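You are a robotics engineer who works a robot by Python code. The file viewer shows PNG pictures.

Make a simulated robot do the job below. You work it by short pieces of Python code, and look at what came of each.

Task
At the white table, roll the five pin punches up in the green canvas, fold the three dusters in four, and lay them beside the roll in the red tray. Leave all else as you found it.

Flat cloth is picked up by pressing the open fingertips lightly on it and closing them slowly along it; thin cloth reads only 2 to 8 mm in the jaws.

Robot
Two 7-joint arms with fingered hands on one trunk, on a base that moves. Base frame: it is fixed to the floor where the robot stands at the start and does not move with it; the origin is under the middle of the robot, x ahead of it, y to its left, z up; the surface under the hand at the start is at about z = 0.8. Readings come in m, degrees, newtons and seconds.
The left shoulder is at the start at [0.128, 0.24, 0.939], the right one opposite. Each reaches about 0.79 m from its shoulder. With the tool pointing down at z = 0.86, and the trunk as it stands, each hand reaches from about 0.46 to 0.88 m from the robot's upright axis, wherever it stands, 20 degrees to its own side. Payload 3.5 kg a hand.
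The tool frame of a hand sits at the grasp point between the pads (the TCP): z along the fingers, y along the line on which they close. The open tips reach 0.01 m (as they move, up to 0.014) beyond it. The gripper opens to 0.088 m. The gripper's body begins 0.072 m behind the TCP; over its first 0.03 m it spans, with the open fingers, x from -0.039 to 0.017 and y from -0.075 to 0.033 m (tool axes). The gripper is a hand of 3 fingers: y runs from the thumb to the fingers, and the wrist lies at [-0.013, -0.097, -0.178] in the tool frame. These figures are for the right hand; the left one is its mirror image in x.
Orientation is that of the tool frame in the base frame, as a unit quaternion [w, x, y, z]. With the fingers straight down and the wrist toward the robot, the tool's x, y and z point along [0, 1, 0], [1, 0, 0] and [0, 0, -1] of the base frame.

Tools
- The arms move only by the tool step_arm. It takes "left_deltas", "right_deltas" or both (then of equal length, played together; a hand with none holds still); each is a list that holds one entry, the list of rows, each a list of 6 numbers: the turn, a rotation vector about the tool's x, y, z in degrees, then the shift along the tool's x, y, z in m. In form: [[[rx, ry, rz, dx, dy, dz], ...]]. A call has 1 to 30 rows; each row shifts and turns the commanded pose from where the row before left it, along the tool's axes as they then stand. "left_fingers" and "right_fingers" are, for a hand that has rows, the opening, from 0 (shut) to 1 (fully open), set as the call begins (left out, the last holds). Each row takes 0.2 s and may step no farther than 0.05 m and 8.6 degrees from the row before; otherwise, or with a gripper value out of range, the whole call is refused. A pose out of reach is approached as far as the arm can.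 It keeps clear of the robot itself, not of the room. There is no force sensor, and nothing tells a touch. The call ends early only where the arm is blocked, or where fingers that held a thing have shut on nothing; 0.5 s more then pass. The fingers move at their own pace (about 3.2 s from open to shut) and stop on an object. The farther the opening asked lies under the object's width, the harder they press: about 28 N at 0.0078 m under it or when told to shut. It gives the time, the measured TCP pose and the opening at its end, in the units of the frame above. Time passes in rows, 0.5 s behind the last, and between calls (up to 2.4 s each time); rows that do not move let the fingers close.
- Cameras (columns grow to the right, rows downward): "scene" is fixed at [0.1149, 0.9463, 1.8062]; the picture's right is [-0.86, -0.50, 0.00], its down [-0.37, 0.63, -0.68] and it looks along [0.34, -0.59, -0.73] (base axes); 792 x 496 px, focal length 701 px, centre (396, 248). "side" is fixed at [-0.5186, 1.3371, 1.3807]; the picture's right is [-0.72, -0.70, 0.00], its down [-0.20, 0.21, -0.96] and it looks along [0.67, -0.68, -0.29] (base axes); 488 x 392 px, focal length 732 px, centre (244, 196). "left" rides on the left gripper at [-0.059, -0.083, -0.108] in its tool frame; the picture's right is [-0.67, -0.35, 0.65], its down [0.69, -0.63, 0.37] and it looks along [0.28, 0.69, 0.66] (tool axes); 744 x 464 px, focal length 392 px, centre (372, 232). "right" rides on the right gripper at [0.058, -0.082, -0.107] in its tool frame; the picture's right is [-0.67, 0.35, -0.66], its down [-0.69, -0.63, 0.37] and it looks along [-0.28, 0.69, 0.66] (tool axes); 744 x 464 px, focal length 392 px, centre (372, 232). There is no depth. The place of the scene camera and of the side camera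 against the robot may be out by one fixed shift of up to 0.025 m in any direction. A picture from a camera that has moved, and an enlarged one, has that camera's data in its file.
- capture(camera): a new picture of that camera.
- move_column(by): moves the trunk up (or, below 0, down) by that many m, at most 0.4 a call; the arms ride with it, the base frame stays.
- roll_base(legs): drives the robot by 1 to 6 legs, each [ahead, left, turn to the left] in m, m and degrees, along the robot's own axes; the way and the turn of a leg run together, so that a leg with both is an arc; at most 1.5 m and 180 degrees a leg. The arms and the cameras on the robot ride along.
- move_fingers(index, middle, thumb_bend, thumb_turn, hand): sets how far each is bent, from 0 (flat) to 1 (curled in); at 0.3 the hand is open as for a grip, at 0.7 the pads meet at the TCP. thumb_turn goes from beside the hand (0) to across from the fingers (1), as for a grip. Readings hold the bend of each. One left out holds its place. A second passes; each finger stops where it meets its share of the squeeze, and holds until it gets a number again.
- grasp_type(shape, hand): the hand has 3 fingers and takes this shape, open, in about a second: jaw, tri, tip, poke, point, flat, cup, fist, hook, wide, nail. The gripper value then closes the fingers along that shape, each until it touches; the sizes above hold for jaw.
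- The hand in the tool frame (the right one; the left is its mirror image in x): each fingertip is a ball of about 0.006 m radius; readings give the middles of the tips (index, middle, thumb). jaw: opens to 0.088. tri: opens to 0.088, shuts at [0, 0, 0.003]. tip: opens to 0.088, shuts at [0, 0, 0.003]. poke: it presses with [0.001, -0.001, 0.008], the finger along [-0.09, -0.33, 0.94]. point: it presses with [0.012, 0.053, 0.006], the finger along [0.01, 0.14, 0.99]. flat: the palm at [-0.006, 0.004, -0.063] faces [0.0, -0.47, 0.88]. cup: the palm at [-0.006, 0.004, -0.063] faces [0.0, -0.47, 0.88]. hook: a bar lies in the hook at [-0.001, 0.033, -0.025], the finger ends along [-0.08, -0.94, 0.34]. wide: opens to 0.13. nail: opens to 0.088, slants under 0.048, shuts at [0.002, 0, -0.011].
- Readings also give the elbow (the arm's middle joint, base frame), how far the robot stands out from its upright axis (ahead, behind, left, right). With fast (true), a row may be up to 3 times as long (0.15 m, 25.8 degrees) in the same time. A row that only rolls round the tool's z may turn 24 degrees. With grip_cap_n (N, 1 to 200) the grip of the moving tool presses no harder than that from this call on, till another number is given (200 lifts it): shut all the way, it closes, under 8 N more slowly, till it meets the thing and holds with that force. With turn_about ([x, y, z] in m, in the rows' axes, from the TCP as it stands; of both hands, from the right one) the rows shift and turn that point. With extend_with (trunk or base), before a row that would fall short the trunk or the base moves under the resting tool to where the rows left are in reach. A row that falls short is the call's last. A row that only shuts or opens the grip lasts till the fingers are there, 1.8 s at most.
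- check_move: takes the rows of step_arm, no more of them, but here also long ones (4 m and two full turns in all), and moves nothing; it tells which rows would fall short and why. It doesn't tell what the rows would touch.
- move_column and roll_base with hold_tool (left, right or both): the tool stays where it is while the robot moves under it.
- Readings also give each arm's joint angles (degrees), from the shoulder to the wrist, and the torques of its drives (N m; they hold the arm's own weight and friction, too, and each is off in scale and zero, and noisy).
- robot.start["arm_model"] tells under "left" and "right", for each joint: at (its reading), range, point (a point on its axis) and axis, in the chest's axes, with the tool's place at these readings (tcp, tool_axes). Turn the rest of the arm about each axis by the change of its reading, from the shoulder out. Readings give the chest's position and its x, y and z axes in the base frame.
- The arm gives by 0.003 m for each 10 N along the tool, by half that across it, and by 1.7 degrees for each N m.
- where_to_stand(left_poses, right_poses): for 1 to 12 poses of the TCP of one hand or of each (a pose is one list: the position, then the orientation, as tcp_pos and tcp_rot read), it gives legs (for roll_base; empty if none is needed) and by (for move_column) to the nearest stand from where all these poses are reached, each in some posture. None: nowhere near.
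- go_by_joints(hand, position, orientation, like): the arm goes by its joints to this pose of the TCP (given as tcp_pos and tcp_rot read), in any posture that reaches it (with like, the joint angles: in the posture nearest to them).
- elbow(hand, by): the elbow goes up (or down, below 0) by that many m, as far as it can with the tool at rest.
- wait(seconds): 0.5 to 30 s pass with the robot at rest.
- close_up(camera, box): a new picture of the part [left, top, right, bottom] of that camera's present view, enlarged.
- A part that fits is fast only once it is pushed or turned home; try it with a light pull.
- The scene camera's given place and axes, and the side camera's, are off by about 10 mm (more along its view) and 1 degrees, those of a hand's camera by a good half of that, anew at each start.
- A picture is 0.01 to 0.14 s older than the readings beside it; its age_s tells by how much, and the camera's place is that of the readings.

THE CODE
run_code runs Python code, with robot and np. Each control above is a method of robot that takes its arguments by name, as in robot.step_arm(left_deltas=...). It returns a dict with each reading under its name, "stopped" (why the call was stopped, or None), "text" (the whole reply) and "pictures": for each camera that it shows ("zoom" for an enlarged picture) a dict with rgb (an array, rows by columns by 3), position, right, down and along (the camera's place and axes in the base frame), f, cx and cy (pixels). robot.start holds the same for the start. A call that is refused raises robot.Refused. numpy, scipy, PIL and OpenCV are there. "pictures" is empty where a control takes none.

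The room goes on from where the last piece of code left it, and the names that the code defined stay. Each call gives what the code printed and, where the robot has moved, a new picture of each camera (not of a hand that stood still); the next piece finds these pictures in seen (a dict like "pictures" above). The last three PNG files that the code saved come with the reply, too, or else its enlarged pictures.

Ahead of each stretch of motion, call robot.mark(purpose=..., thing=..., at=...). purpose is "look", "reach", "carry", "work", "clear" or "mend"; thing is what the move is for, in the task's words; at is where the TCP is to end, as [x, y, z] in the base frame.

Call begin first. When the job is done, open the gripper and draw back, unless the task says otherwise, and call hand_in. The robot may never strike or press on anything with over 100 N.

Request:
begin()

```text
The code runs in /workdir/runs/start0.
clock: 0.0
left_tcp_pos: [0.4323, 0.3577, 0.945]
left_tcp_rot: [-0.001, 0.706, 0.708, -0.001]
left_gripper_width: 0.0878
left_shape: jaw
left_bend: [0.3, 0.3, 0.3, 0.97]
left_fingertips: [[-0.0054, 0.0497, 0.0017], [0.0087, 0.0499, 0.0031], [-0.0001, -0.0504, 0.0014]]
left_joint angles: [-2.5, 93.6, 68.2, 129.2, 131.5, -112.7, 79.1]
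left_joint torques: [3.19, 8.14, 3.91, -1.36, -0.12, 0.02, 0.11]
left_elbow: [0.155, 0.539, 0.976]
right_tcp_pos: [0.4719, -0.0044, 1.0294]
right_tcp_rot: [0.001, 0.707, 0.707, -0.001]
right_gripper_width: 0.0878
right_shape: jaw
right_bend: [0.3, 0.3, 0.3, 0.97]
right_fingertips: [[0.005, 0.0494, 0.0021], [-0.0095, 0.0498, 0.0032], [-0.0005, -0.0505, 0.0011]]
right_joint angles: [151.5, 51.9, -74.3, 108.9, -123.9, 119.3, -130.4]
right_joint torques: [11.38, 2.27, 4.19, -3.16, -0.29, -0.38, 0.16]
right_elbow: [0.37, -0.302, 1.164]
trunk travel left (down, up): [-0.054, 0.4]
robot x, y, heading: [0.0017, 0.0006, 0.2]
stands out: [0.54, 0.25, 0.61, 0.36]
chest position: [0.0968, 0.0013, 0.9528]
chest axes: [[0.912, -0.0006, -0.4102], [0.0, 1.0, -0.0013], [0.4102, 0.0012, 0.912]]
at 0 s; pictures: scene, right, left, side
```

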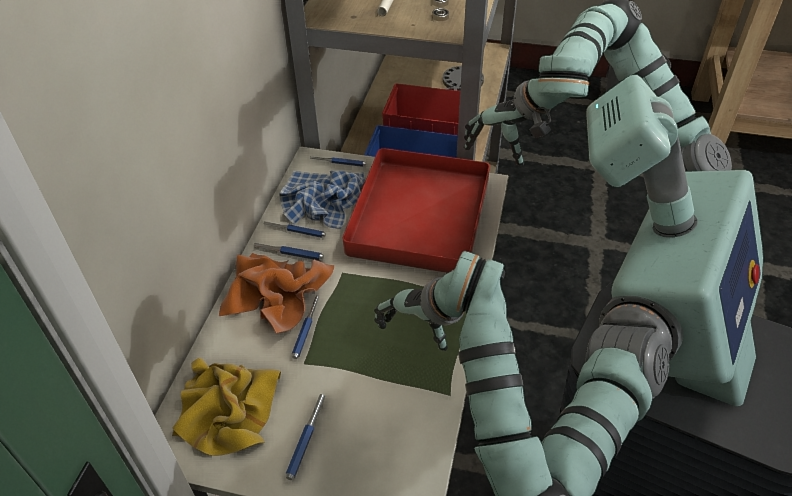

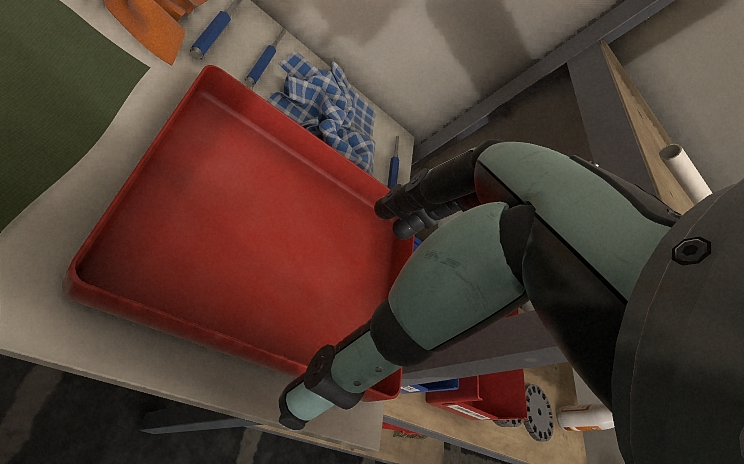

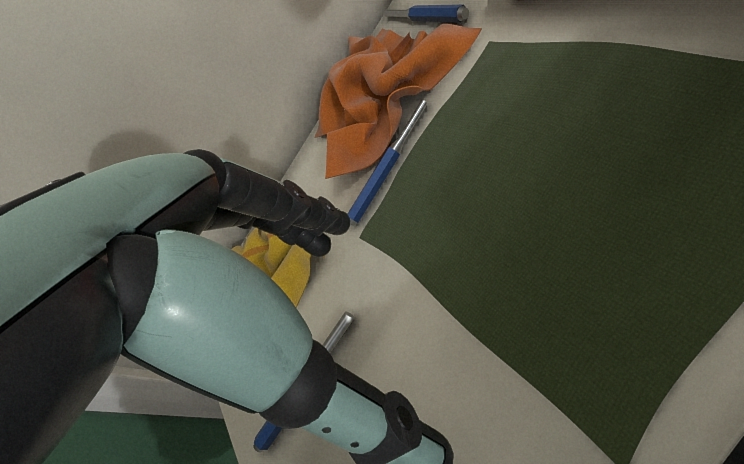

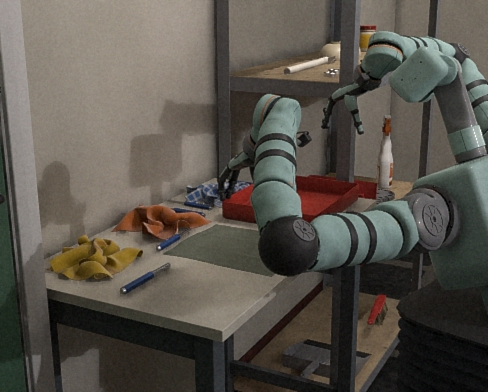

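```python
import numpy as np, json
from PIL import Image
print(robot.start.keys())
print(robot.start['arm_model'])
for k,v in robot.start['pictures'].items():
    print(k,{a:(b if a!='rgb' else b.shape) for a,b in v.items()})
r=robot.close_up(camera='scene',box=[150,230,370,480])
Image.fromarray(r['pictures']['zoom']['rgb']).save('z1.png')
print({a:(b if a!='rgb' else b.shape) for a,b in r['pictures']['zoom'].items()})
r=robot.close_up(camera='scene',box=[240,130,520,290])
Image.fromarray(r['pictures']['zoom']['rgb']).save('z2.png')
r=robot.close_up(camera='side',box=[30,160,330,350])
Image.fromarray(r['pictures']['zoom']['rgb']).save('z3.png')
```

```text
dict_keys(['stopped', 'text', 'clock', 'left_tcp_pos', 'left_tcp_rot', 'left_gripper_width', 'left_shape', 'left_bend', 'left_fingertips', 'left_joint angles', 'left_joint torques', 'left_elbow', 'right_tcp_pos', 'right_tcp_rot', 'right_gripper_width', 'right_shape', 'right_bend', 'right_fingertips', 'right_joint angles', 'right_joint torques', 'right_elbow', 'trunk travel left (down, up)', 'robot x, y, heading', 'stands out', 'chest position', 'chest axes', 'pictures', 'arm_model'])
{'left': {'at': [-2.46, 93.57, 68.17, 129.16, 131.52, -112.66, 79.11], 'range': [[-66.0, 170.0], [-23.0, 147.0], [-147.0, 147.0], [2.0, 144.0], [-164.0, 164.0], [-164.0, 164.0], [-172.0, 172.0]], 'point': [[0.0355, 0.1717, 0.0002], [0.0346, 0.2391, 0.0003], [0.0337, 0.3293, 0.006], [0.0431, 0.5381, 0.0457], [0.0797, 0.498, 0.1248], [0.1423, 0.3674, 0.2545], [0.1905, 0.3675, 0.2281]], 'axis': [[0.0018, -0.955, -0.2967], [0.9992, 0.0133, -0.0367], [0.0109, -0.9979, -0.0636], [0.9137, 0.0358, -0.4049], [-0.322, 0.6718, -0.6671], [-0.8464, -0.1642, -0.5067], [-0.8776, -0.002, 0.4794]], 'slides': [False, False, False, False, False, False, False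], 'tcp': [0.3039, 0.3551, 0.1324], 'tool_axes': [[-0.0016, 1.0, 0.0014], [0.911, 0.0009, 0.4123], [0.4123, 0.0019, -0.911]]}, 'right': {'at': [151.49, 51.94, -74.3, 108.91, -123.94, 119.33, -130.36], 'range': [[-66.0, 170.0], [-23.0, 147.0], [-147.0, 147.0], [2.0, 144.0], [-164.0, 164.0], [-164.0, 164.0], [-172.0, 172.0]], 'point': [[0.0357, -0.1743, -0.0003], [0.0451, -0.2306, 0.0354], [0.0802, -0.2606, 0.1131], [0.1628, -0.3036, 0.3044], [0.164, -0.2131, 0.3361], [0.1436, -0.02, 0.3466], [0.1919, -0.02, 0.3203]], 'axis': [[-0.0007, -0.9557, 0.2943], [0.8807, -0.14, -0.4525], [0.3887, -0.332, 0.8595], [-0.9211, -0.1176, 0.3712], [-0.105, 0.993, 0.054], [0.1234, 0.5613, -0.8184], [0.8783, 0.0009, -0.4781]], 'slides': [False, False, False, False, False, False, False], 'tcp': [0.3054, -0.0072, 0.2248], 'tool_axes': [[-0.0008, 1.0, 0.0005], [0.9104, 0.0005, 0.4137], [0.4137, 0.0008, -0.9104]]}}
scene {'position': array([0.1149, 0.9463, 1.8062]), 'right': array([-0.865 , -0.5017,  0.    ]), 'down': array([-0.3672,  0.6331, -0.6814]), 'along': array([ 0.3419, -0.5894, -0.7319]), 'f': 700.9, 'cx': 396.0, 'cy': 248.0, 'age_s': 0.135, 'rgb': (496, 792, 3)}
right {'position': array([0.3898, 0.0544, 1.1367]), 'right': array([ 0.349 , -0.67  ,  0.6551]), 'down': array([-0.6287, -0.6859, -0.3665]), 'along': array([ 0.6949, -0.284 , -0.6607]), 'f': 392.0, 'cx': 372.0, 'cy': 232.0, 'age_s': 0.11, 'rgb': (464, 744, 3)}
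left {'position': array([0.3487, 0.2995, 1.0532]), 'right': array([-0.3484, -0.6691, -0.6564]), 'down': array([-0.631 ,  0.6853, -0.3636]), 'along': array([ 0.6932,  0.2875, -0.6609]), 'f': 392.0, 'cx': 372.0, 'cy': 232.0, 'age_s': 0.115, 'rgb': (464, 744, 3)}
side {'position': array([-0.5186,  1.3371,  1.3807]), 'right': array([-0.7156, -0.6985,  0.    ]), 'down': array([-0.2031,  0.208 , -0.9568]), 'along': array([ 0.6684, -0.6847, -0.2907]), 'f': 731.5, 'cx': 244.0, 'cy': 196.0, 'age_s': 0.118, 'rgb': (392, 488, 3)}
{'position': array([0.1149, 0.9463, 1.8062]), 'right': array([-0.865 , -0.5017,  0.    ]), 'down': array([-0.3672,  0.6331, -0.6814]), 'along': array([ 0.3419, -0.5894, -0.7319]), 'f': 1390.6, 'cx': 665.8, 'cy': 35.7, 'age_s': 0.135, 'rgb': (496, 792, 3)}
at 0 s; pictures: z1.png, z2.png, z3.png
```

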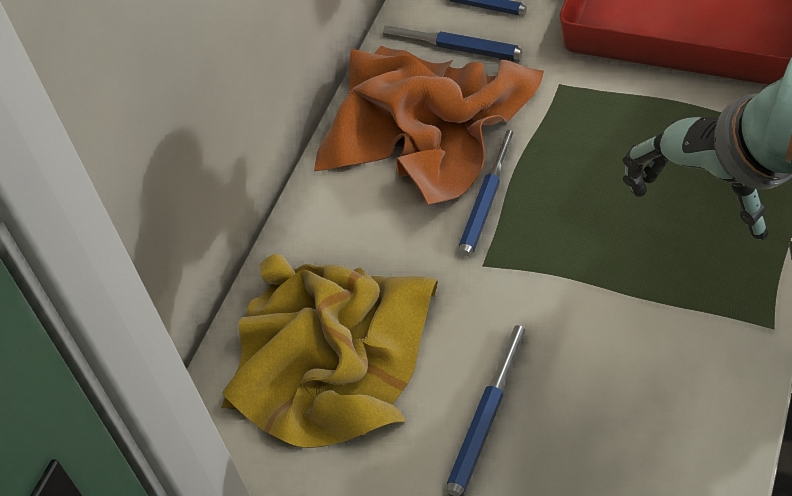

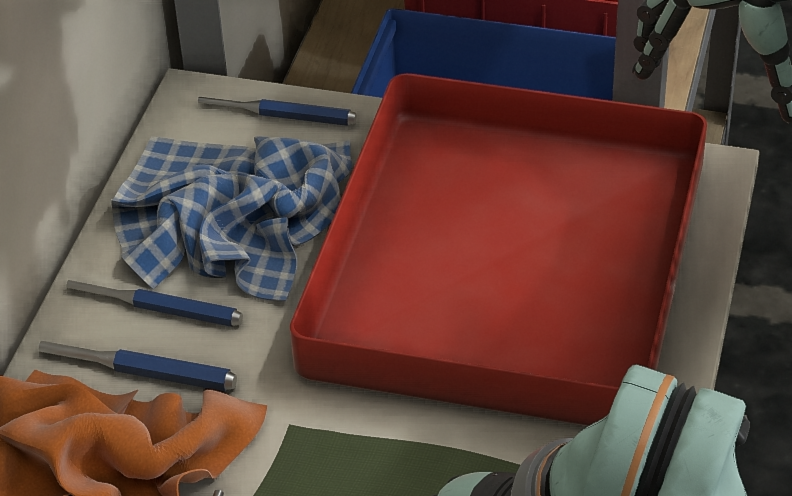

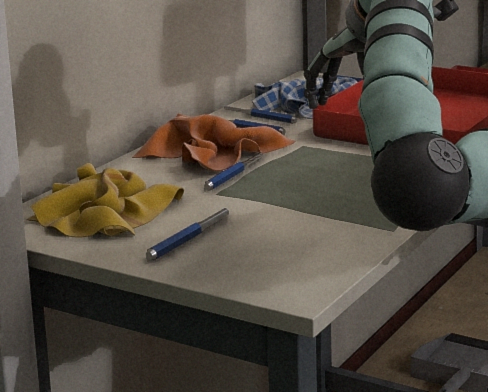

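```python
from scipy.spatial.transform import Rotation as Rot
import cv2
S0=robot.start['pictures']
def ray(c,u,v):
    d=np.array(c['along'])+np.array(c['right'])*(u-c['cx'])/c['f']+np.array(c['down'])*(v-c['cy'])/c['f']
    return np.array(c['position'],float),d/np.linalg.norm(d)
def onz(c,u,v,z):
    o,d=ray(c,u,v); return o+d*(z-o[2])/d[2]
def proj(c,p):
    q=np.array(p)-np.array(c['position']); z=q@np.array(c['along'])
    return np.array([c['cx']+c['f']*(q@np.array(c['right']))/z, c['cy']+c['f']*(q@np.array(c['down']))/z])
def tri(obs):
    A=np.zeros((3,3));b=np.zeros(3)
    for c,u,v in obs:
        o,d=ray(c,u,v);M=np.eye(3)-np.outer(d,d);A+=M;b+=M@o
    p=np.linalg.solve(A,b)
    res=[np.linalg.norm(np.cross(p-ray(c,u,v)[0],ray(c,u,v)[1])) for c,u,v in obs]
    return p,np.round(res,4)
np.set_printoptions(precision=4,suppress=True)
def zoom(cam,box,name=None):
    r=robot.close_up(camera=cam,box=box);c=r['pictures']['zoom']
    if name: Image.fromarray(c['rgb']).save(name)
    return c
zl=zoom('left',[300,0,744,277],'z1.png')
zr=zoom('right',[0,0,420,262],'z2.png')
zs=zoom('scene',[270,240,490,420],'z3.png')
```

```text
at 0 s; pictures: z1.png, z2.png, z3.png
```

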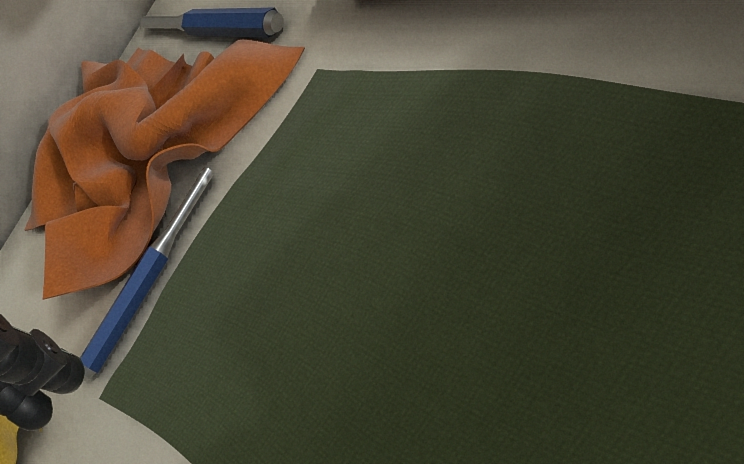

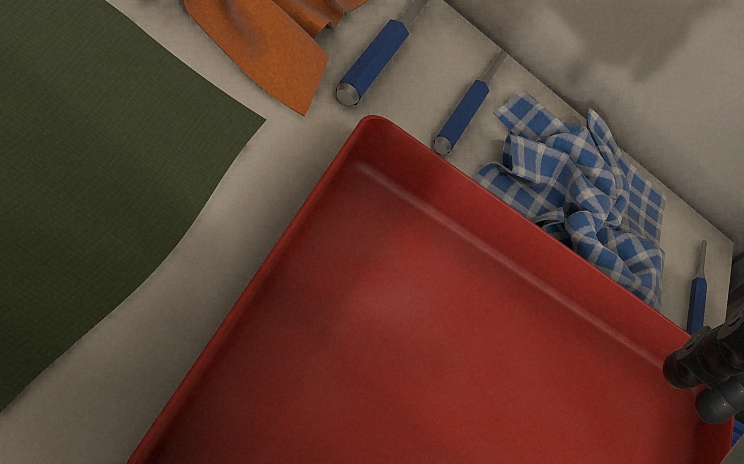

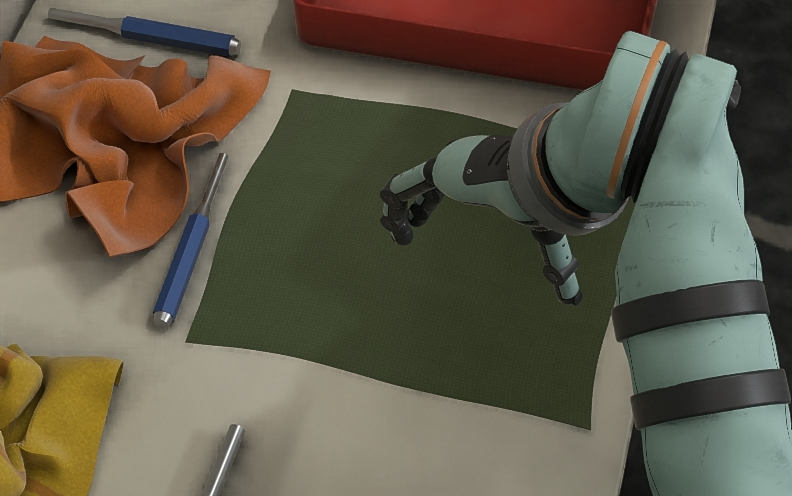

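```python
print(tri([(zl,317,69),(zr,266,120)]),tri([(zl,317,69),(zr,266,120),(zs,292,90)]),tri([(zl,317,69),(zs,292,90)]))
print(tri([(zl,305,47),(zr,305,116)]),tri([(zl,305,47),(zr,305,116),(zs,270,70)]))
print(tri([(zl,99,398),(zs,186,342)]))
for z in (0.79,0.8):
  print(z)
  for n,(c,u,v) in dict(a=(zl,317,69),b=(zr,266,120),c=(zs,292,90),d=(zl,99,398),e=(zs,186,342),f=(zs,590,430),g=(S0['left'],621,468)).items(): print(n,onz(c,u,v,z))
# tips in the scene camera
def Rq(q): return Rot.from_quat([q[1],q[2],q[3],q[0]]).as_matrix()
for h in('left','right'):
    R=Rq(robot.start[h+'_tcp_rot']);p=np.array(robot.start[h+'_tcp_pos'])
    for t in robot.start[h+'_fingertips']:
        w=p+R@np.array(t);print(h,w,proj(S0['scene'],w),proj(zs,w),proj(S0[h],w),proj(S0['side'],w))
```

```text
(array([0.6897, 0.2052, 0.7928]), array([0.0015, 0.0015])) (array([0.6751, 0.2112, 0.7884]), array([0.014 , 0.0149, 0.028 ])) (array([0.6471, 0.229 , 0.8108]), array([0.0183, 0.0183]))
(array([0.7121, 0.1979, 0.7937]), array([0.0013, 0.0013])) (array([0.6971, 0.204 , 0.7899]), array([0.0134, 0.0149, 0.0273]))
(array([0.6059, 0.4315, 0.7931]), array([0.0181, 0.0181]))
0.79
a [0.6956 0.2043 0.79  ]
b [0.6903 0.2055 0.79  ]
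c [0.6463 0.2356 0.79  ]
d [0.633  0.4301 0.79  ]
e [0.5899 0.4429 0.79  ]
f [0.3437 0.3724 0.79  ]
g [0.3674 0.3553 0.79  ]
0.8
a [0.6824 0.208  0.8   ]
b [0.6817 0.2011 0.8   ]
c [0.6411 0.2426 0.8   ]
d [0.6222 0.4251 0.8   ]
e [0.5852 0.4478 0.8   ]
f [0.3414 0.3781 0.8   ]
g [0.3667 0.3532 0.8   ]
left [0.482  0.3524 0.9432] [383.5855 296.9345] [405.8905 156.8439] [351.054  214.9868] [229.9432 201.2769]
left [0.4822 0.3665 0.9418] [378.91   303.5161] [393.0069 174.9803] [333.5135 236.7478] [224.8681 203.4334]
left [0.3819 0.3575 0.9437] [438.2474 324.5662] [556.5171 232.9859] [447.2496 436.9666] [264.8447 212.423 ]
right [0.5213 0.0006 1.0273] [464.0319 127.7896] [ 627.5686 -309.2517] [394.4889 219.5834] [324.8821 131.4939]
right [ 0.5217 -0.0139  1.0262] [467.3345 123.9526] [ 636.6693 -319.8249] [413.3822 241.4057] [328.5674 131.0023]
right [ 0.4214 -0.0049  1.0283] [516.3929 143.1618] [ 771.8546 -266.8921] [300.1092 446.9121] [361.3894 137.0778]
at 0 s; pictures: none, as the robot has not moved
```

```python
za=zoom('scene',[350,280,482,362],'z1.png')
zb=zoom('scene',[440,95,572,177],'z2.png')
zc=zoom('side',[200,80,400,240],'z3.png')
for h in('left','right'):
    R=Rq(robot.start[h+'_tcp_rot']);p=np.array(robot.start[h+'_tcp_pos'])
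    for t in robot.start[h+'_fingertips']:
        w=p+R@np.array(t);print(h,w,proj(za,w),proj(zb,w),proj(zc,w))
```

```text
left [0.482  0.3524 0.9432] [201.5128 103.607 ] [-338.4872 1213.607 ] [ 73.1025 296.6753]
left [0.4822 0.3665 0.9418] [173.4603 143.0968] [-366.5397 1253.0968] [ 60.7197 301.9368]
left [0.3819 0.3575 0.9437] [529.4847 269.3973] [ -10.5153 1379.3973] [158.2593 323.8708]
right [0.5213 0.0006 1.0273] [ 684.1912 -911.2623] [144.1912 198.7377] [304.7456 126.4104]
right [ 0.5217 -0.0139  1.0262] [ 704.0069 -934.2843] [164.0069 175.7157] [313.7374 125.2109]
right [ 0.4214 -0.0049  1.0283] [ 998.3572 -819.029 ] [458.3572 290.971 ] [393.8205 140.0346]
at 0 s; pictures: z1.png, z2.png, z3.png
```

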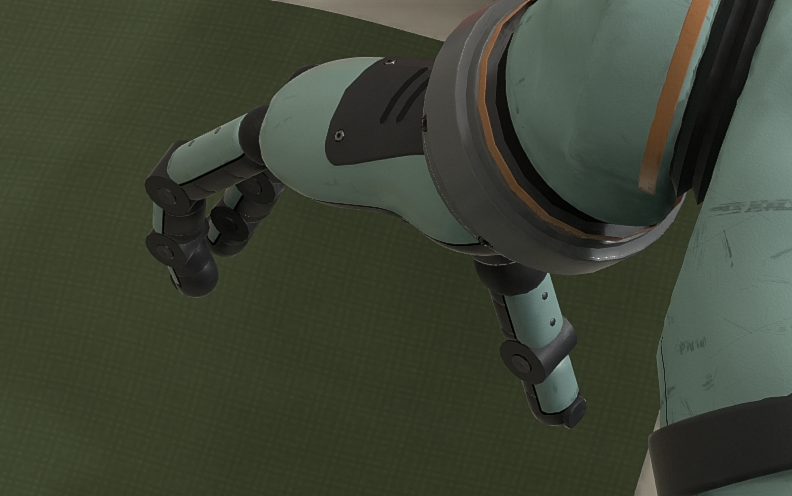

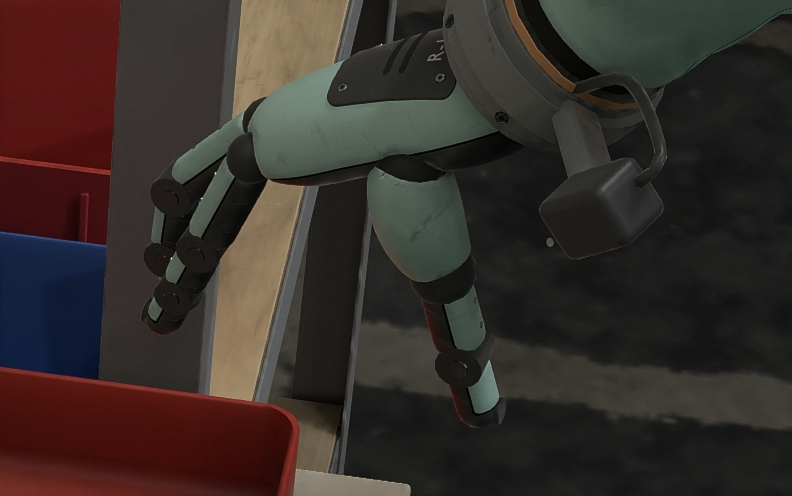

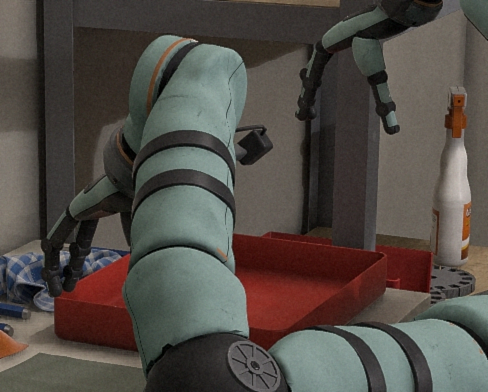

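```python
zl2=zoom('left',[250,160,510,464],'z1.png')
zr2=zoom('right',[250,170,500,450],'z2.png')
zc2=zoom('side',[130,190,290,290],'z3.png')
for h,c in(('left',zl2),('right',zr2)):
    R=Rq(robot.start[h+'_tcp_rot']);p=np.array(robot.start[h+'_tcp_pos'])
    for t in robot.start[h+'_fingertips']:
        w=p+R@np.array(t);print(h,w,proj(c,w))
```

```text
left [0.482  0.3524 0.9432] [327.8253  83.9288]
left [0.4822 0.3665 0.9418] [301.0493 117.1477]
left [0.3819 0.3575 0.9437] [474.6709 422.7878]
right [0.5213 0.0006 1.0273] [404.273   82.1207]
right [ 0.5217 -0.0139  1.0262] [435.5867 118.2889]
right [ 0.4214 -0.0049  1.0283] [247.8484 458.8949]
at 0 s; pictures: z1.png, z2.png, z3.png
```

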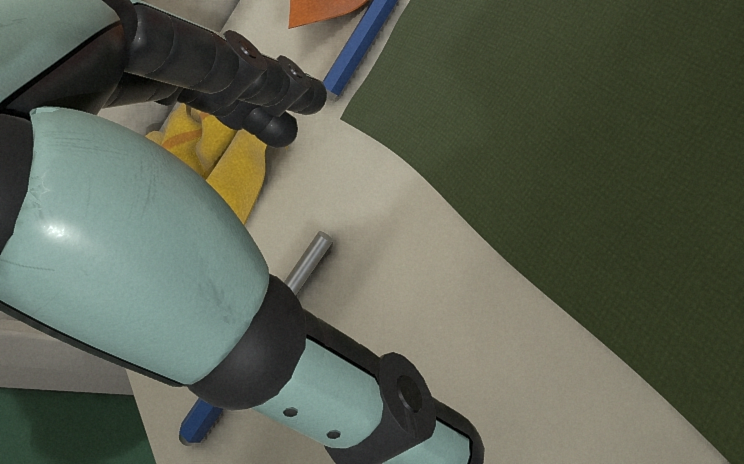

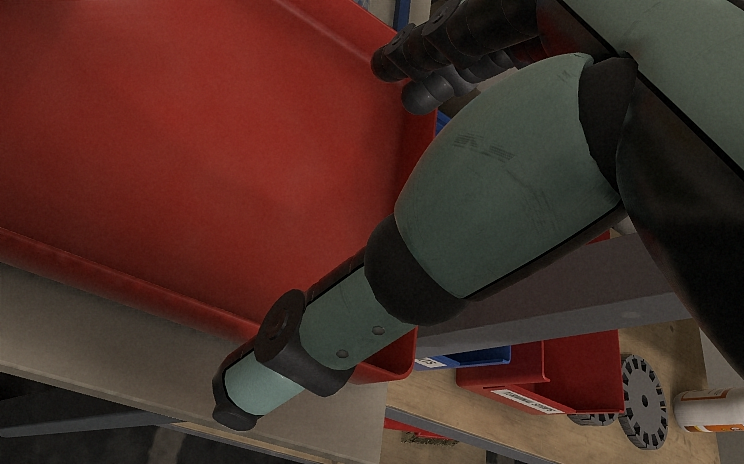

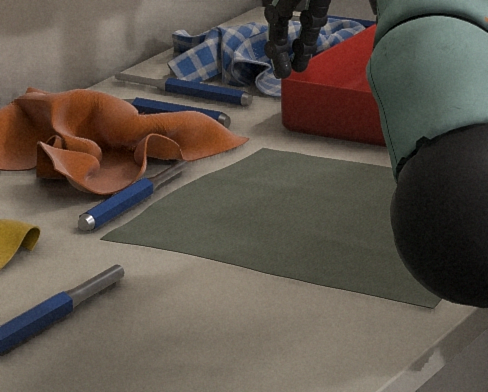

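```python
from scipy.optimize import least_squares
CAMS=['scene','side','left','right']
cal={k:np.zeros(6) for k in CAMS}
def fix(c,name,x=None):
    x=cal[name] if x is None else x
    B=np.array([c['right'],c['down'],c['along']],float).T
    B2=B@Rot.from_rotvec(x[3:]).as_matrix()
    d=dict(c);d['position']=np.array(c['position'],float)+B@x[:3];d['right'],d['down'],d['along']=B2.T
    return d
def tipw(r,h,i):
    return np.array(r[h+'_tcp_pos'])+Rq(r[h+'_tcp_rot'])@np.array(r[h+'_fingertips'][i])
st=robot.start
def strip(c): return {k:v for k,v in c.items() if k!='rgb'}
KN=[] # known points: cam,pic,u,v,P,sigma_px
KN+=[('scene',za,199,275,tipw(st,'left',1),5),('scene',za,227,236,tipw(st,'left',0),8),('scene',za,555,406,tipw(st,'left',2),6),
('scene',zb,163,316,tipw(st,'right',0),6),('scene',zb,477,409,tipw(st,'right',2),6),
('side',zc,55,287,tipw(st,'left',1),3),('side',zc,68,284,tipw(st,'left',0),3),('side',zc,302,114,tipw(st,'right',0),3),('side',zc,391,126,tipw(st,'right',2),3),
('left',zl2,308,96,tipw(st,'left',0),3),('left',zl2,280,128,tipw(st,'left',1),3),
('right',zr2,390,64,tipw(st,'right',0),3),('right',zr2,420,97,tipw(st,'right',1),3),('right',zr2,238,400,tipw(st,'right',2),10)]
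# unknown points: id -> (ontable, obs)
UN={'cFR':(1,[('left',zl,317,69),('right',zr,266,120),('scene',zs,292,90),('side',zc2,263,148)]),
'oC':(0,[('left',zl,305,47),('right',zr,305,116),('scene',zs,270,70),('side',zc2,249,139)]),
'cFL':(1,[('left',zl,99,398),('scene',zs,186,342),('side',zc2,100,239)]),
'cNL':(1,[('scene',zs,590,430),('side',zc2,433,308)]),
'oC2':(0,[('left',zl,43,298),('scene',zs,110,255)]),
'p1tip':(0,[('left',zl2,325,237),('scene',zs,236,429),('side',zc2,121,272)]),
'p3end':(0,[('left',zl,275,23),('right',zr,348,94),('scene',zs,236,46)]),
'tabFR':(1,[('right',S0['right'],414,137),('scene',S0['scene'],300,147)]),
}
def BA(verbose=True):
    ids=list(UN)
    P0=[tri([(fix(c,n),u,v) for n,c,u,v in UN[i][1]])[0] for i in ids]
    x0=np.concatenate([np.concatenate([cal[k] for k in CAMS]),[0.793],np.ravel(P0)])
    def f(x):
        cc={k:x[6*i:6*i+6] for i,k in enumerate(CAMS)};zt=x[24];P=x[25:].reshape(-1,3);r=[]
        for k in CAMS:
            s=(0.02,0.015) if k in('scene','side') else (0.005,0.009)
            r+=list(cc[k][:3]/s[0])+list(cc[k][3:]/s[1])
        for n,c,u,v,p,s in KN: r+=list((proj(fix(c,n,cc[n]),p)-[u,v])/s)
        for i,p in zip(ids,P):
            for n,c,u,v in UN[i][1]: r+=list((proj(fix(c,n,cc[n]),p)-[u,v])/1.5)
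            if UN[i][0]: r.append((p[2]-zt)/0.001)
        return np.array(r)
    s=least_squares(f,x0,loss='soft_l1',x_scale=0.01)
    for i,k in enumerate(CAMS): cal[k]=s.x[6*i:6*i+6]
    if verbose:
        print(cal,s.x[24],s.cost,len(s.fun))
        for i,p in zip(ids,s.x[25:].reshape(-1,3)): print(i,p,[np.round(proj(fix(c,n),p)-[u,v],1) for n,c,u,v in UN[i][1]])
        print([np.round(proj(fix(c,n),p)-[u,v],1) for n,c,u,v,p,s_ in KN])
    return s.x[24]
ZT=BA()
from PIL import ImageDraw
def ortho(c,x0,x1,y0,y1,z,ppm=1000,name=None,grid=0.05):
    # up = +x, left = +y
    H=int((x1-x0)*ppm);W=int((y1-y0)*ppm)
    X=x1-(np.arange(H)+.5)/ppm;Y=y1-(np.arange(W)+.5)/ppm
    XX,YY=np.meshgrid(X,Y,indexing='ij');Q=np.stack([XX,YY,np.full_like(XX,z)],-1)-c['position']
    zz=Q@c['along'];zz=np.where(zz<0.01,1e-4,zz)
    u=c['cx']+c['f']*(Q@c['right'])/zz-.5;v=c['cy']+c['f']*(Q@c['down'])/zz-.5
    im=cv2.remap(np.ascontiguousarray(c['rgb']),u.astype('f4'),v.astype('f4'),cv2.INTER_CUBIC)
    im=(255*(im/255.)**0.75).astype('u1')
    I=Image.fromarray(im);D=ImageDraw.Draw(I,'RGBA')
    if grid:
        for x in np.arange(np.ceil(x0/grid-1e-6)*grid,x1,grid):
            r=(x1-x)*ppm;D.line([(0,r),(W,r)],fill=(255,255,255,60));D.text((2,r-11),'%.2f'%x,fill=(255,255,0,255))
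        for y in np.arange(np.ceil(y0/grid-1e-6)*grid,y1,grid):
            r=(y1-y)*ppm;D.line([(r,0),(r,H)],fill=(255,255,255,60));D.text((r+2,2),'%.2f'%y,fill=(0,255,255,255))
    if name: I.save(name)
    return I
zall=fix(zoom('scene',[130,120,530,496]),'scene')
ortho(zall,0.3,0.95,-0.3,0.85,ZT,1100,'z1.png')
```

```text
{'scene': array([ 0.0049, -0.0162,  0.0012,  0.0163, -0.0097,  0.0068]), 'side': array([ 0.0052,  0.0106,  0.0041,  0.0001, -0.001 ,  0.0063]), 'left': array([ 0.0047, -0.0029,  0.0027,  0.0036,  0.0075, -0.0002]), 'right': array([ 0.0045,  0.0053, -0.0096, -0.0024, -0.0056,  0.0011])} 0.799824183497673 8.737217983647003 102
cFR [0.6779 0.2018 0.7994] [array([0.7, 0.4]), array([-0.2, -0.8]), array([-0.1, -1.3]), array([-0. , -0.3])]
oC [0.7012 0.1945 0.7993] [array([-0.2,  0.4]), array([ 0.5, -0.2]), array([0.3, 0.1]), array([ 0.3, -0. ])]
cFL [0.6182 0.4153 0.8   ] [array([0.2, 0.2]), array([-0.6, -0.1]), array([0.5, 0.1])]
cNL [0.3678 0.3459 0.8   ] [array([-0.6,  0.1]), array([0.6, 0.2])]
oC2 [0.6819 0.402  0.8331] [array([-0. , -0.1]), array([0. , 0.1])]
p1tip [0.5506 0.455  0.8066] [array([ 0.3, -0.5]), array([1.4, 0.7]), array([-1.8, -0.7])]
p3end [0.732  0.1921 0.8062] [array([-0.5, -0.6]), array([-0.7,  0.8]), array([-0.4, -0. ])]
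tabFR [ 0.9801 -0.0776  0.7999] [array([0.1, 0.3]), array([-0.3,  0.3])]
[array([-0.9,  0.3]), array([-0.9, -0.9]), array([ 0.7, -4. ]), array([1.1, 2.7]), array([2.1, 0.5]), array([1.1, 2.5]), array([0.6, 0.3]), array([-1.4, -0.1]), array([-1.2,  0.6]), array([-0.9, -0.7]), array([0.3, 0.8]), array([ 0.4, -0.5]), array([0.7, 1.3]), array([-0.8, -0.2])]
at 0 s; pictures: z1.png
```

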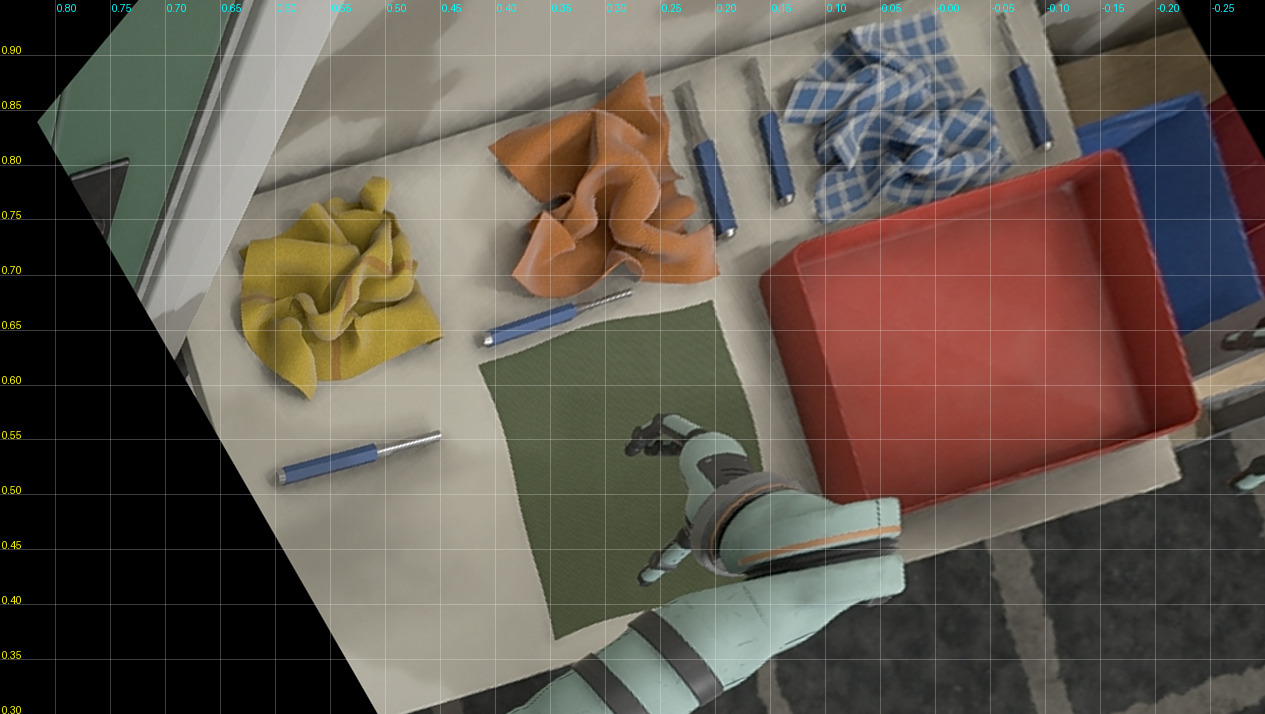

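```python
import time
TH=np.radians(16.2);ZT=0.800
RT=Rot.from_euler('z',TH).as_matrix()
def W(a,b,h=0.): return RT@np.array([a,b,0.])+np.array([0,0,ZT+h])
def T(p): return RT.T@(np.array(p,float)-np.array([0,0,ZT]))
def toT(c):
    d=dict(c);d['position']=T(c['position'])
    for k in('right','down','along'): d[k]=RT.T@np.array(c[k])
    return d
def Z(cam,box=None,name=None):
    if box is None: c=robot.capture(camera=cam)['pictures'][cam]
    else: c=robot.close_up(camera=cam,box=[int(round(x)) for x in box])['pictures']['zoom']
    if name: Image.fromarray((255*(c['rgb']/255.)**0.8).astype('u1')).save(name)
    d=toT(fix(c,cam));d['raw']=strip(c);d['cam']=cam
    return d
SC=toT(fix(S0['scene'],'scene'));SD=toT(fix(S0['side'],'side'))
def look(cam,a0,a1,b0,b1,h=0.,name=None,ppm=None,grid=0.05,oname=None):
    c=Z(cam)
    P=np.array([proj(c,[a,b,hh]) for a in(a0,a1) for b in(b0,b1) for hh in (h,h+0.02)])
    Hh,Ww=c['rgb'].shape[:2]
    box=[max(0,P[:,0].min()),max(0,P[:,1].min()),min(Ww,P[:,0].max()),min(Hh,P[:,1].max())]
    z=Z(cam,box,name)
    if oname: ortho(z,a0,a1,b0,b1,h,ppm or 900/max(a1-a0,b1-b0),oname,grid)
    return z
c1=look('scene',0.40,0.95,-0.38,0.52,0.0,oname='z1.png',ppm=1300)
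c2=look('scene',0.70,0.93,-0.36,0.04,0.007,oname='z2.png',ppm=3000,grid=0.02)
c3=look('scene',0.6,0.78,0.05,0.46,0.007,oname='z3.png',ppm=3000,grid=0.02)
```

```text
at 0 s; pictures: z1.png, z2.png, z3.png
```

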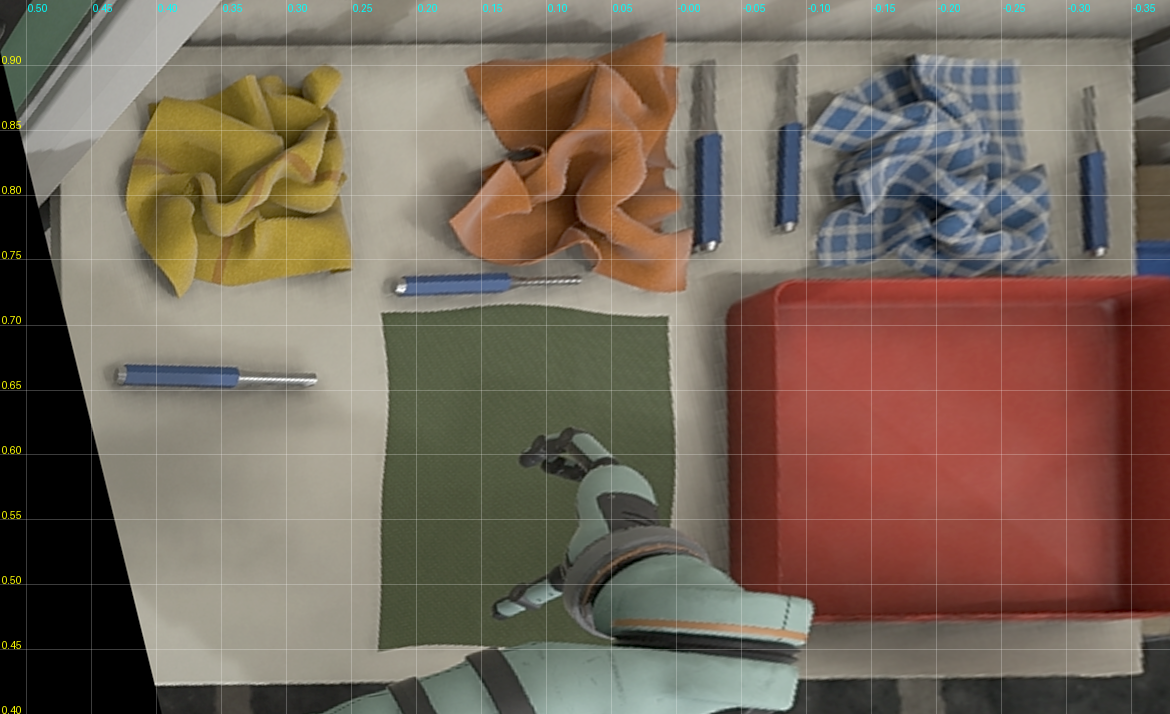

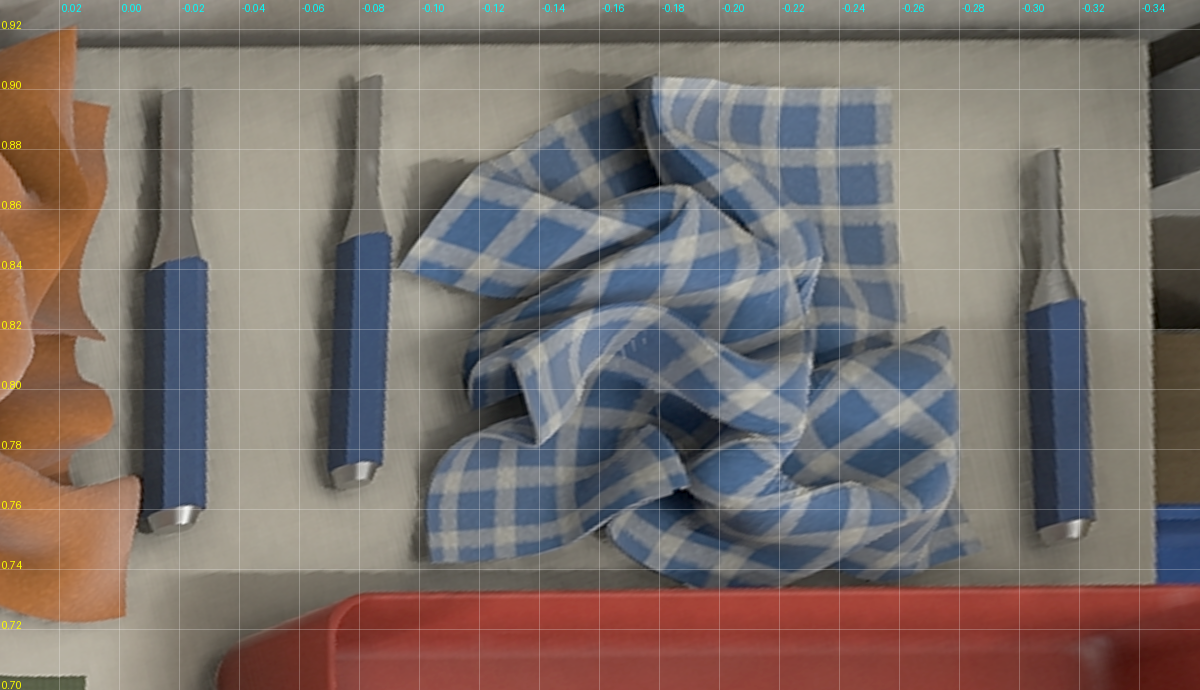

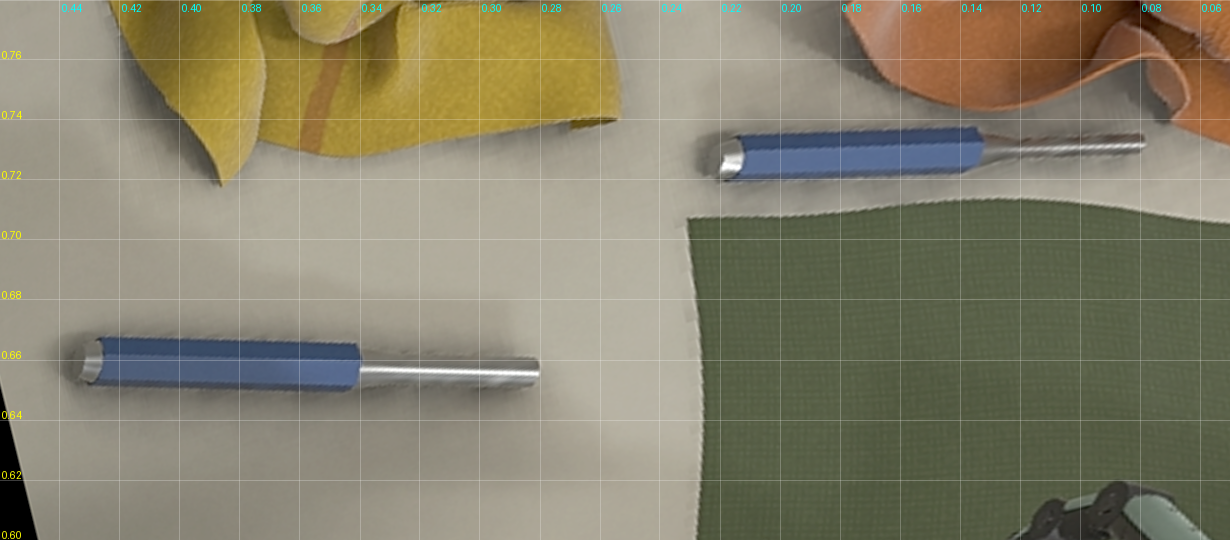

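```python
e1=Z('scene',[260,0,560,220],'z1.png')
e2=Z('side',[180,0,488,300],'z2.png')
e3=Z('side',[0,120,340,392],'z3.png')
```

```text
at 0 s; pictures: z1.png, z2.png, z3.png
```

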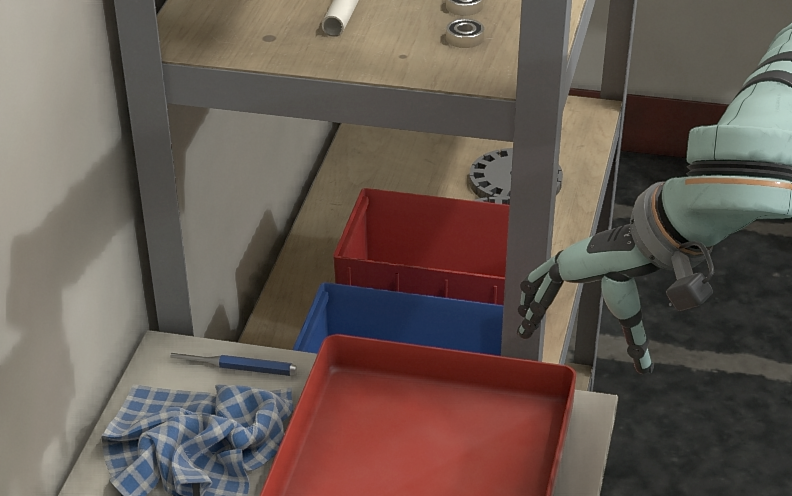

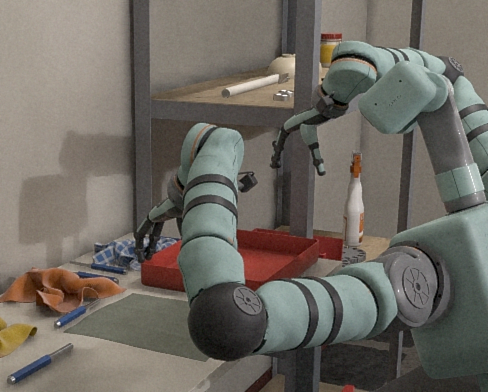

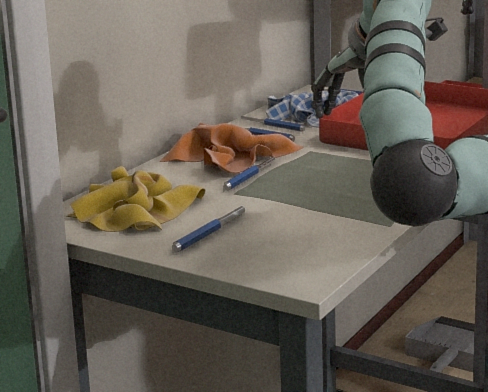

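```python
print('shelf front post/top',tri([(e1,516,100),(e2,294,110)]))
print('shelf back post/top',tri([(e1,162,63),(e2,151,98)]))
print('tray rim FR',tri([(e1,333,336),(toT(fix(zr2,'right')),437,112)]))
print('tray rim NR',tri([(e1,573,369),(toT(fix(zr2,'right')),412,376),(e2,319,238)]))
print('tray rim FL',tri([(toT(fix(zr,'right')),369,116),(SC,344,240),(e2,142,263)]))
print('tab NL',onz(e3,320,305,0), 'tab NR',onz(e1,618,394,0))
for uv in[(71,270),(208,66)]: print(onz(toT(fix(S0['right'],'right')),*uv,0.042))
AM=robot.start['arm_model']
def fk(h,q,full=False):
    m=AM[h];R=np.eye(3);t=np.zeros(3);pts=[];axs=[]
    for i in range(7):
        p=np.array(m['point'][i]);a=np.array(m['axis'][i]);a=a/np.linalg.norm(a)
        pts.append(R@p+t);axs.append(R@a)
        Ri=Rot.from_rotvec(a*np.radians(q[i]-m['at'][i])).as_matrix()
        t=t+R@(p-Ri@p);R=R@Ri
    P=R@np.array(m['tcp'])+t;Rt=R@np.array(m['tool_axes']).T
    return (P,Rt,np.array(pts),np.array(axs)) if full else (P,Rt)
for h in('left','right'):
    P,R,pts,axs=fk(h,st[h+'_joint angles'],True)
    C=np.array(st['chest axes']).T;cp=np.array(st['chest position'])
    print(C@P+cp,(C@pts.T).T+cp)
def Rtool(yaw=0,pitch=0,roll=0):
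    # table frame. yaw: direction of tool y from +a (deg, left positive); pitch>0: fingers point toward tool +y; roll>0: fingers point toward tool +x
    R0=np.array([[0,1,0],[1,0,0],[0,0,-1.]]).T
    return Rot.from_euler('z',yaw,degrees=True).as_matrix()@R0@Rot.from_euler('x',-pitch,degrees=True).as_matrix()@Rot.from_euler('y',roll,degrees=True).as_matrix()
def pose7(p,R):
    q=Rot.from_matrix(RT@R).as_quat();return [float(x) for x in list(W(*p))+[q[3],q[0],q[1],q[2]]]
L=[pose7((0.658,0.372,0.01),Rtool(0)),pose7((0.729,0.17,0.01),Rtool(0)),pose7((0.55,0.13,0.01),Rtool(0)),pose7((0.46,0.18,0.01),Rtool(0))]
Rr=[pose7((0.812,-0.019,0.01),Rtool(90)),pose7((0.80,-0.313,0.01),Rtool(90)),pose7((0.55,0.13,0.01),Rtool(0)),pose7((0.46,0.05,0.01),Rtool(0))]
print(robot.where_to_stand(left_poses=L,right_poses=Rr))
```

```text
shelf front post/top (array([ 0.5559, -0.3888,  0.2905]), array([0., 0.]))
shelf back post/top (array([ 0.8764, -0.3701,  0.2981]), array([0.002, 0.002]))
tray rim FR (array([ 0.7293, -0.385 , -0.0057]), array([0.0049, 0.0049]))
tray rim NR (array([ 0.4764, -0.3321,  0.0477]), array([0.0014, 0.0036, 0.0032]))
tray rim FL (array([ 0.7128, -0.0387,  0.0436]), array([0.0012, 0.0014, 0.0006]))
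tab NL [0.4224 0.4731 0.    ] tab NR [ 0.4317 -0.3605  0.    ]
[ 0.4791 -0.0426  0.042 ]
[ 0.7121 -0.038   0.042 ]
[0.4282 0.3564 0.9484] [[0.1293 0.173  0.9382]
 [0.1285 0.2404 0.9386]
 [0.13   0.3306 0.9441]
 [0.1549 0.5394 0.9763]
 [0.2207 0.4993 1.0334]
 [0.3309 0.3686 1.126 ]
 [0.364  0.3688 1.0822]]
[ 0.4674 -0.0056  1.0325] [[ 0.1292 -0.173   0.9381]
 [ 0.1525 -0.2293  0.9669]
 [ 0.2163 -0.2592  1.0234]
 [ 0.3702 -0.3018  1.1641]
 [ 0.3842 -0.2113  1.1923]
 [ 0.3698 -0.0181  1.21  ]
 [ 0.4031 -0.0182  1.1662]]
{'stopped': None, 'text': 'legs: [[0.3, -0.075, 0.0], [0.0, 0.0, 60.0]]\nby: 0.1', 'legs': [[0.3, -0.075, 0.0], [0.0, 0.0, 60.0]], 'by': 0.1, 'pictures': {}}
at 0 s; pictures: scene, side
```

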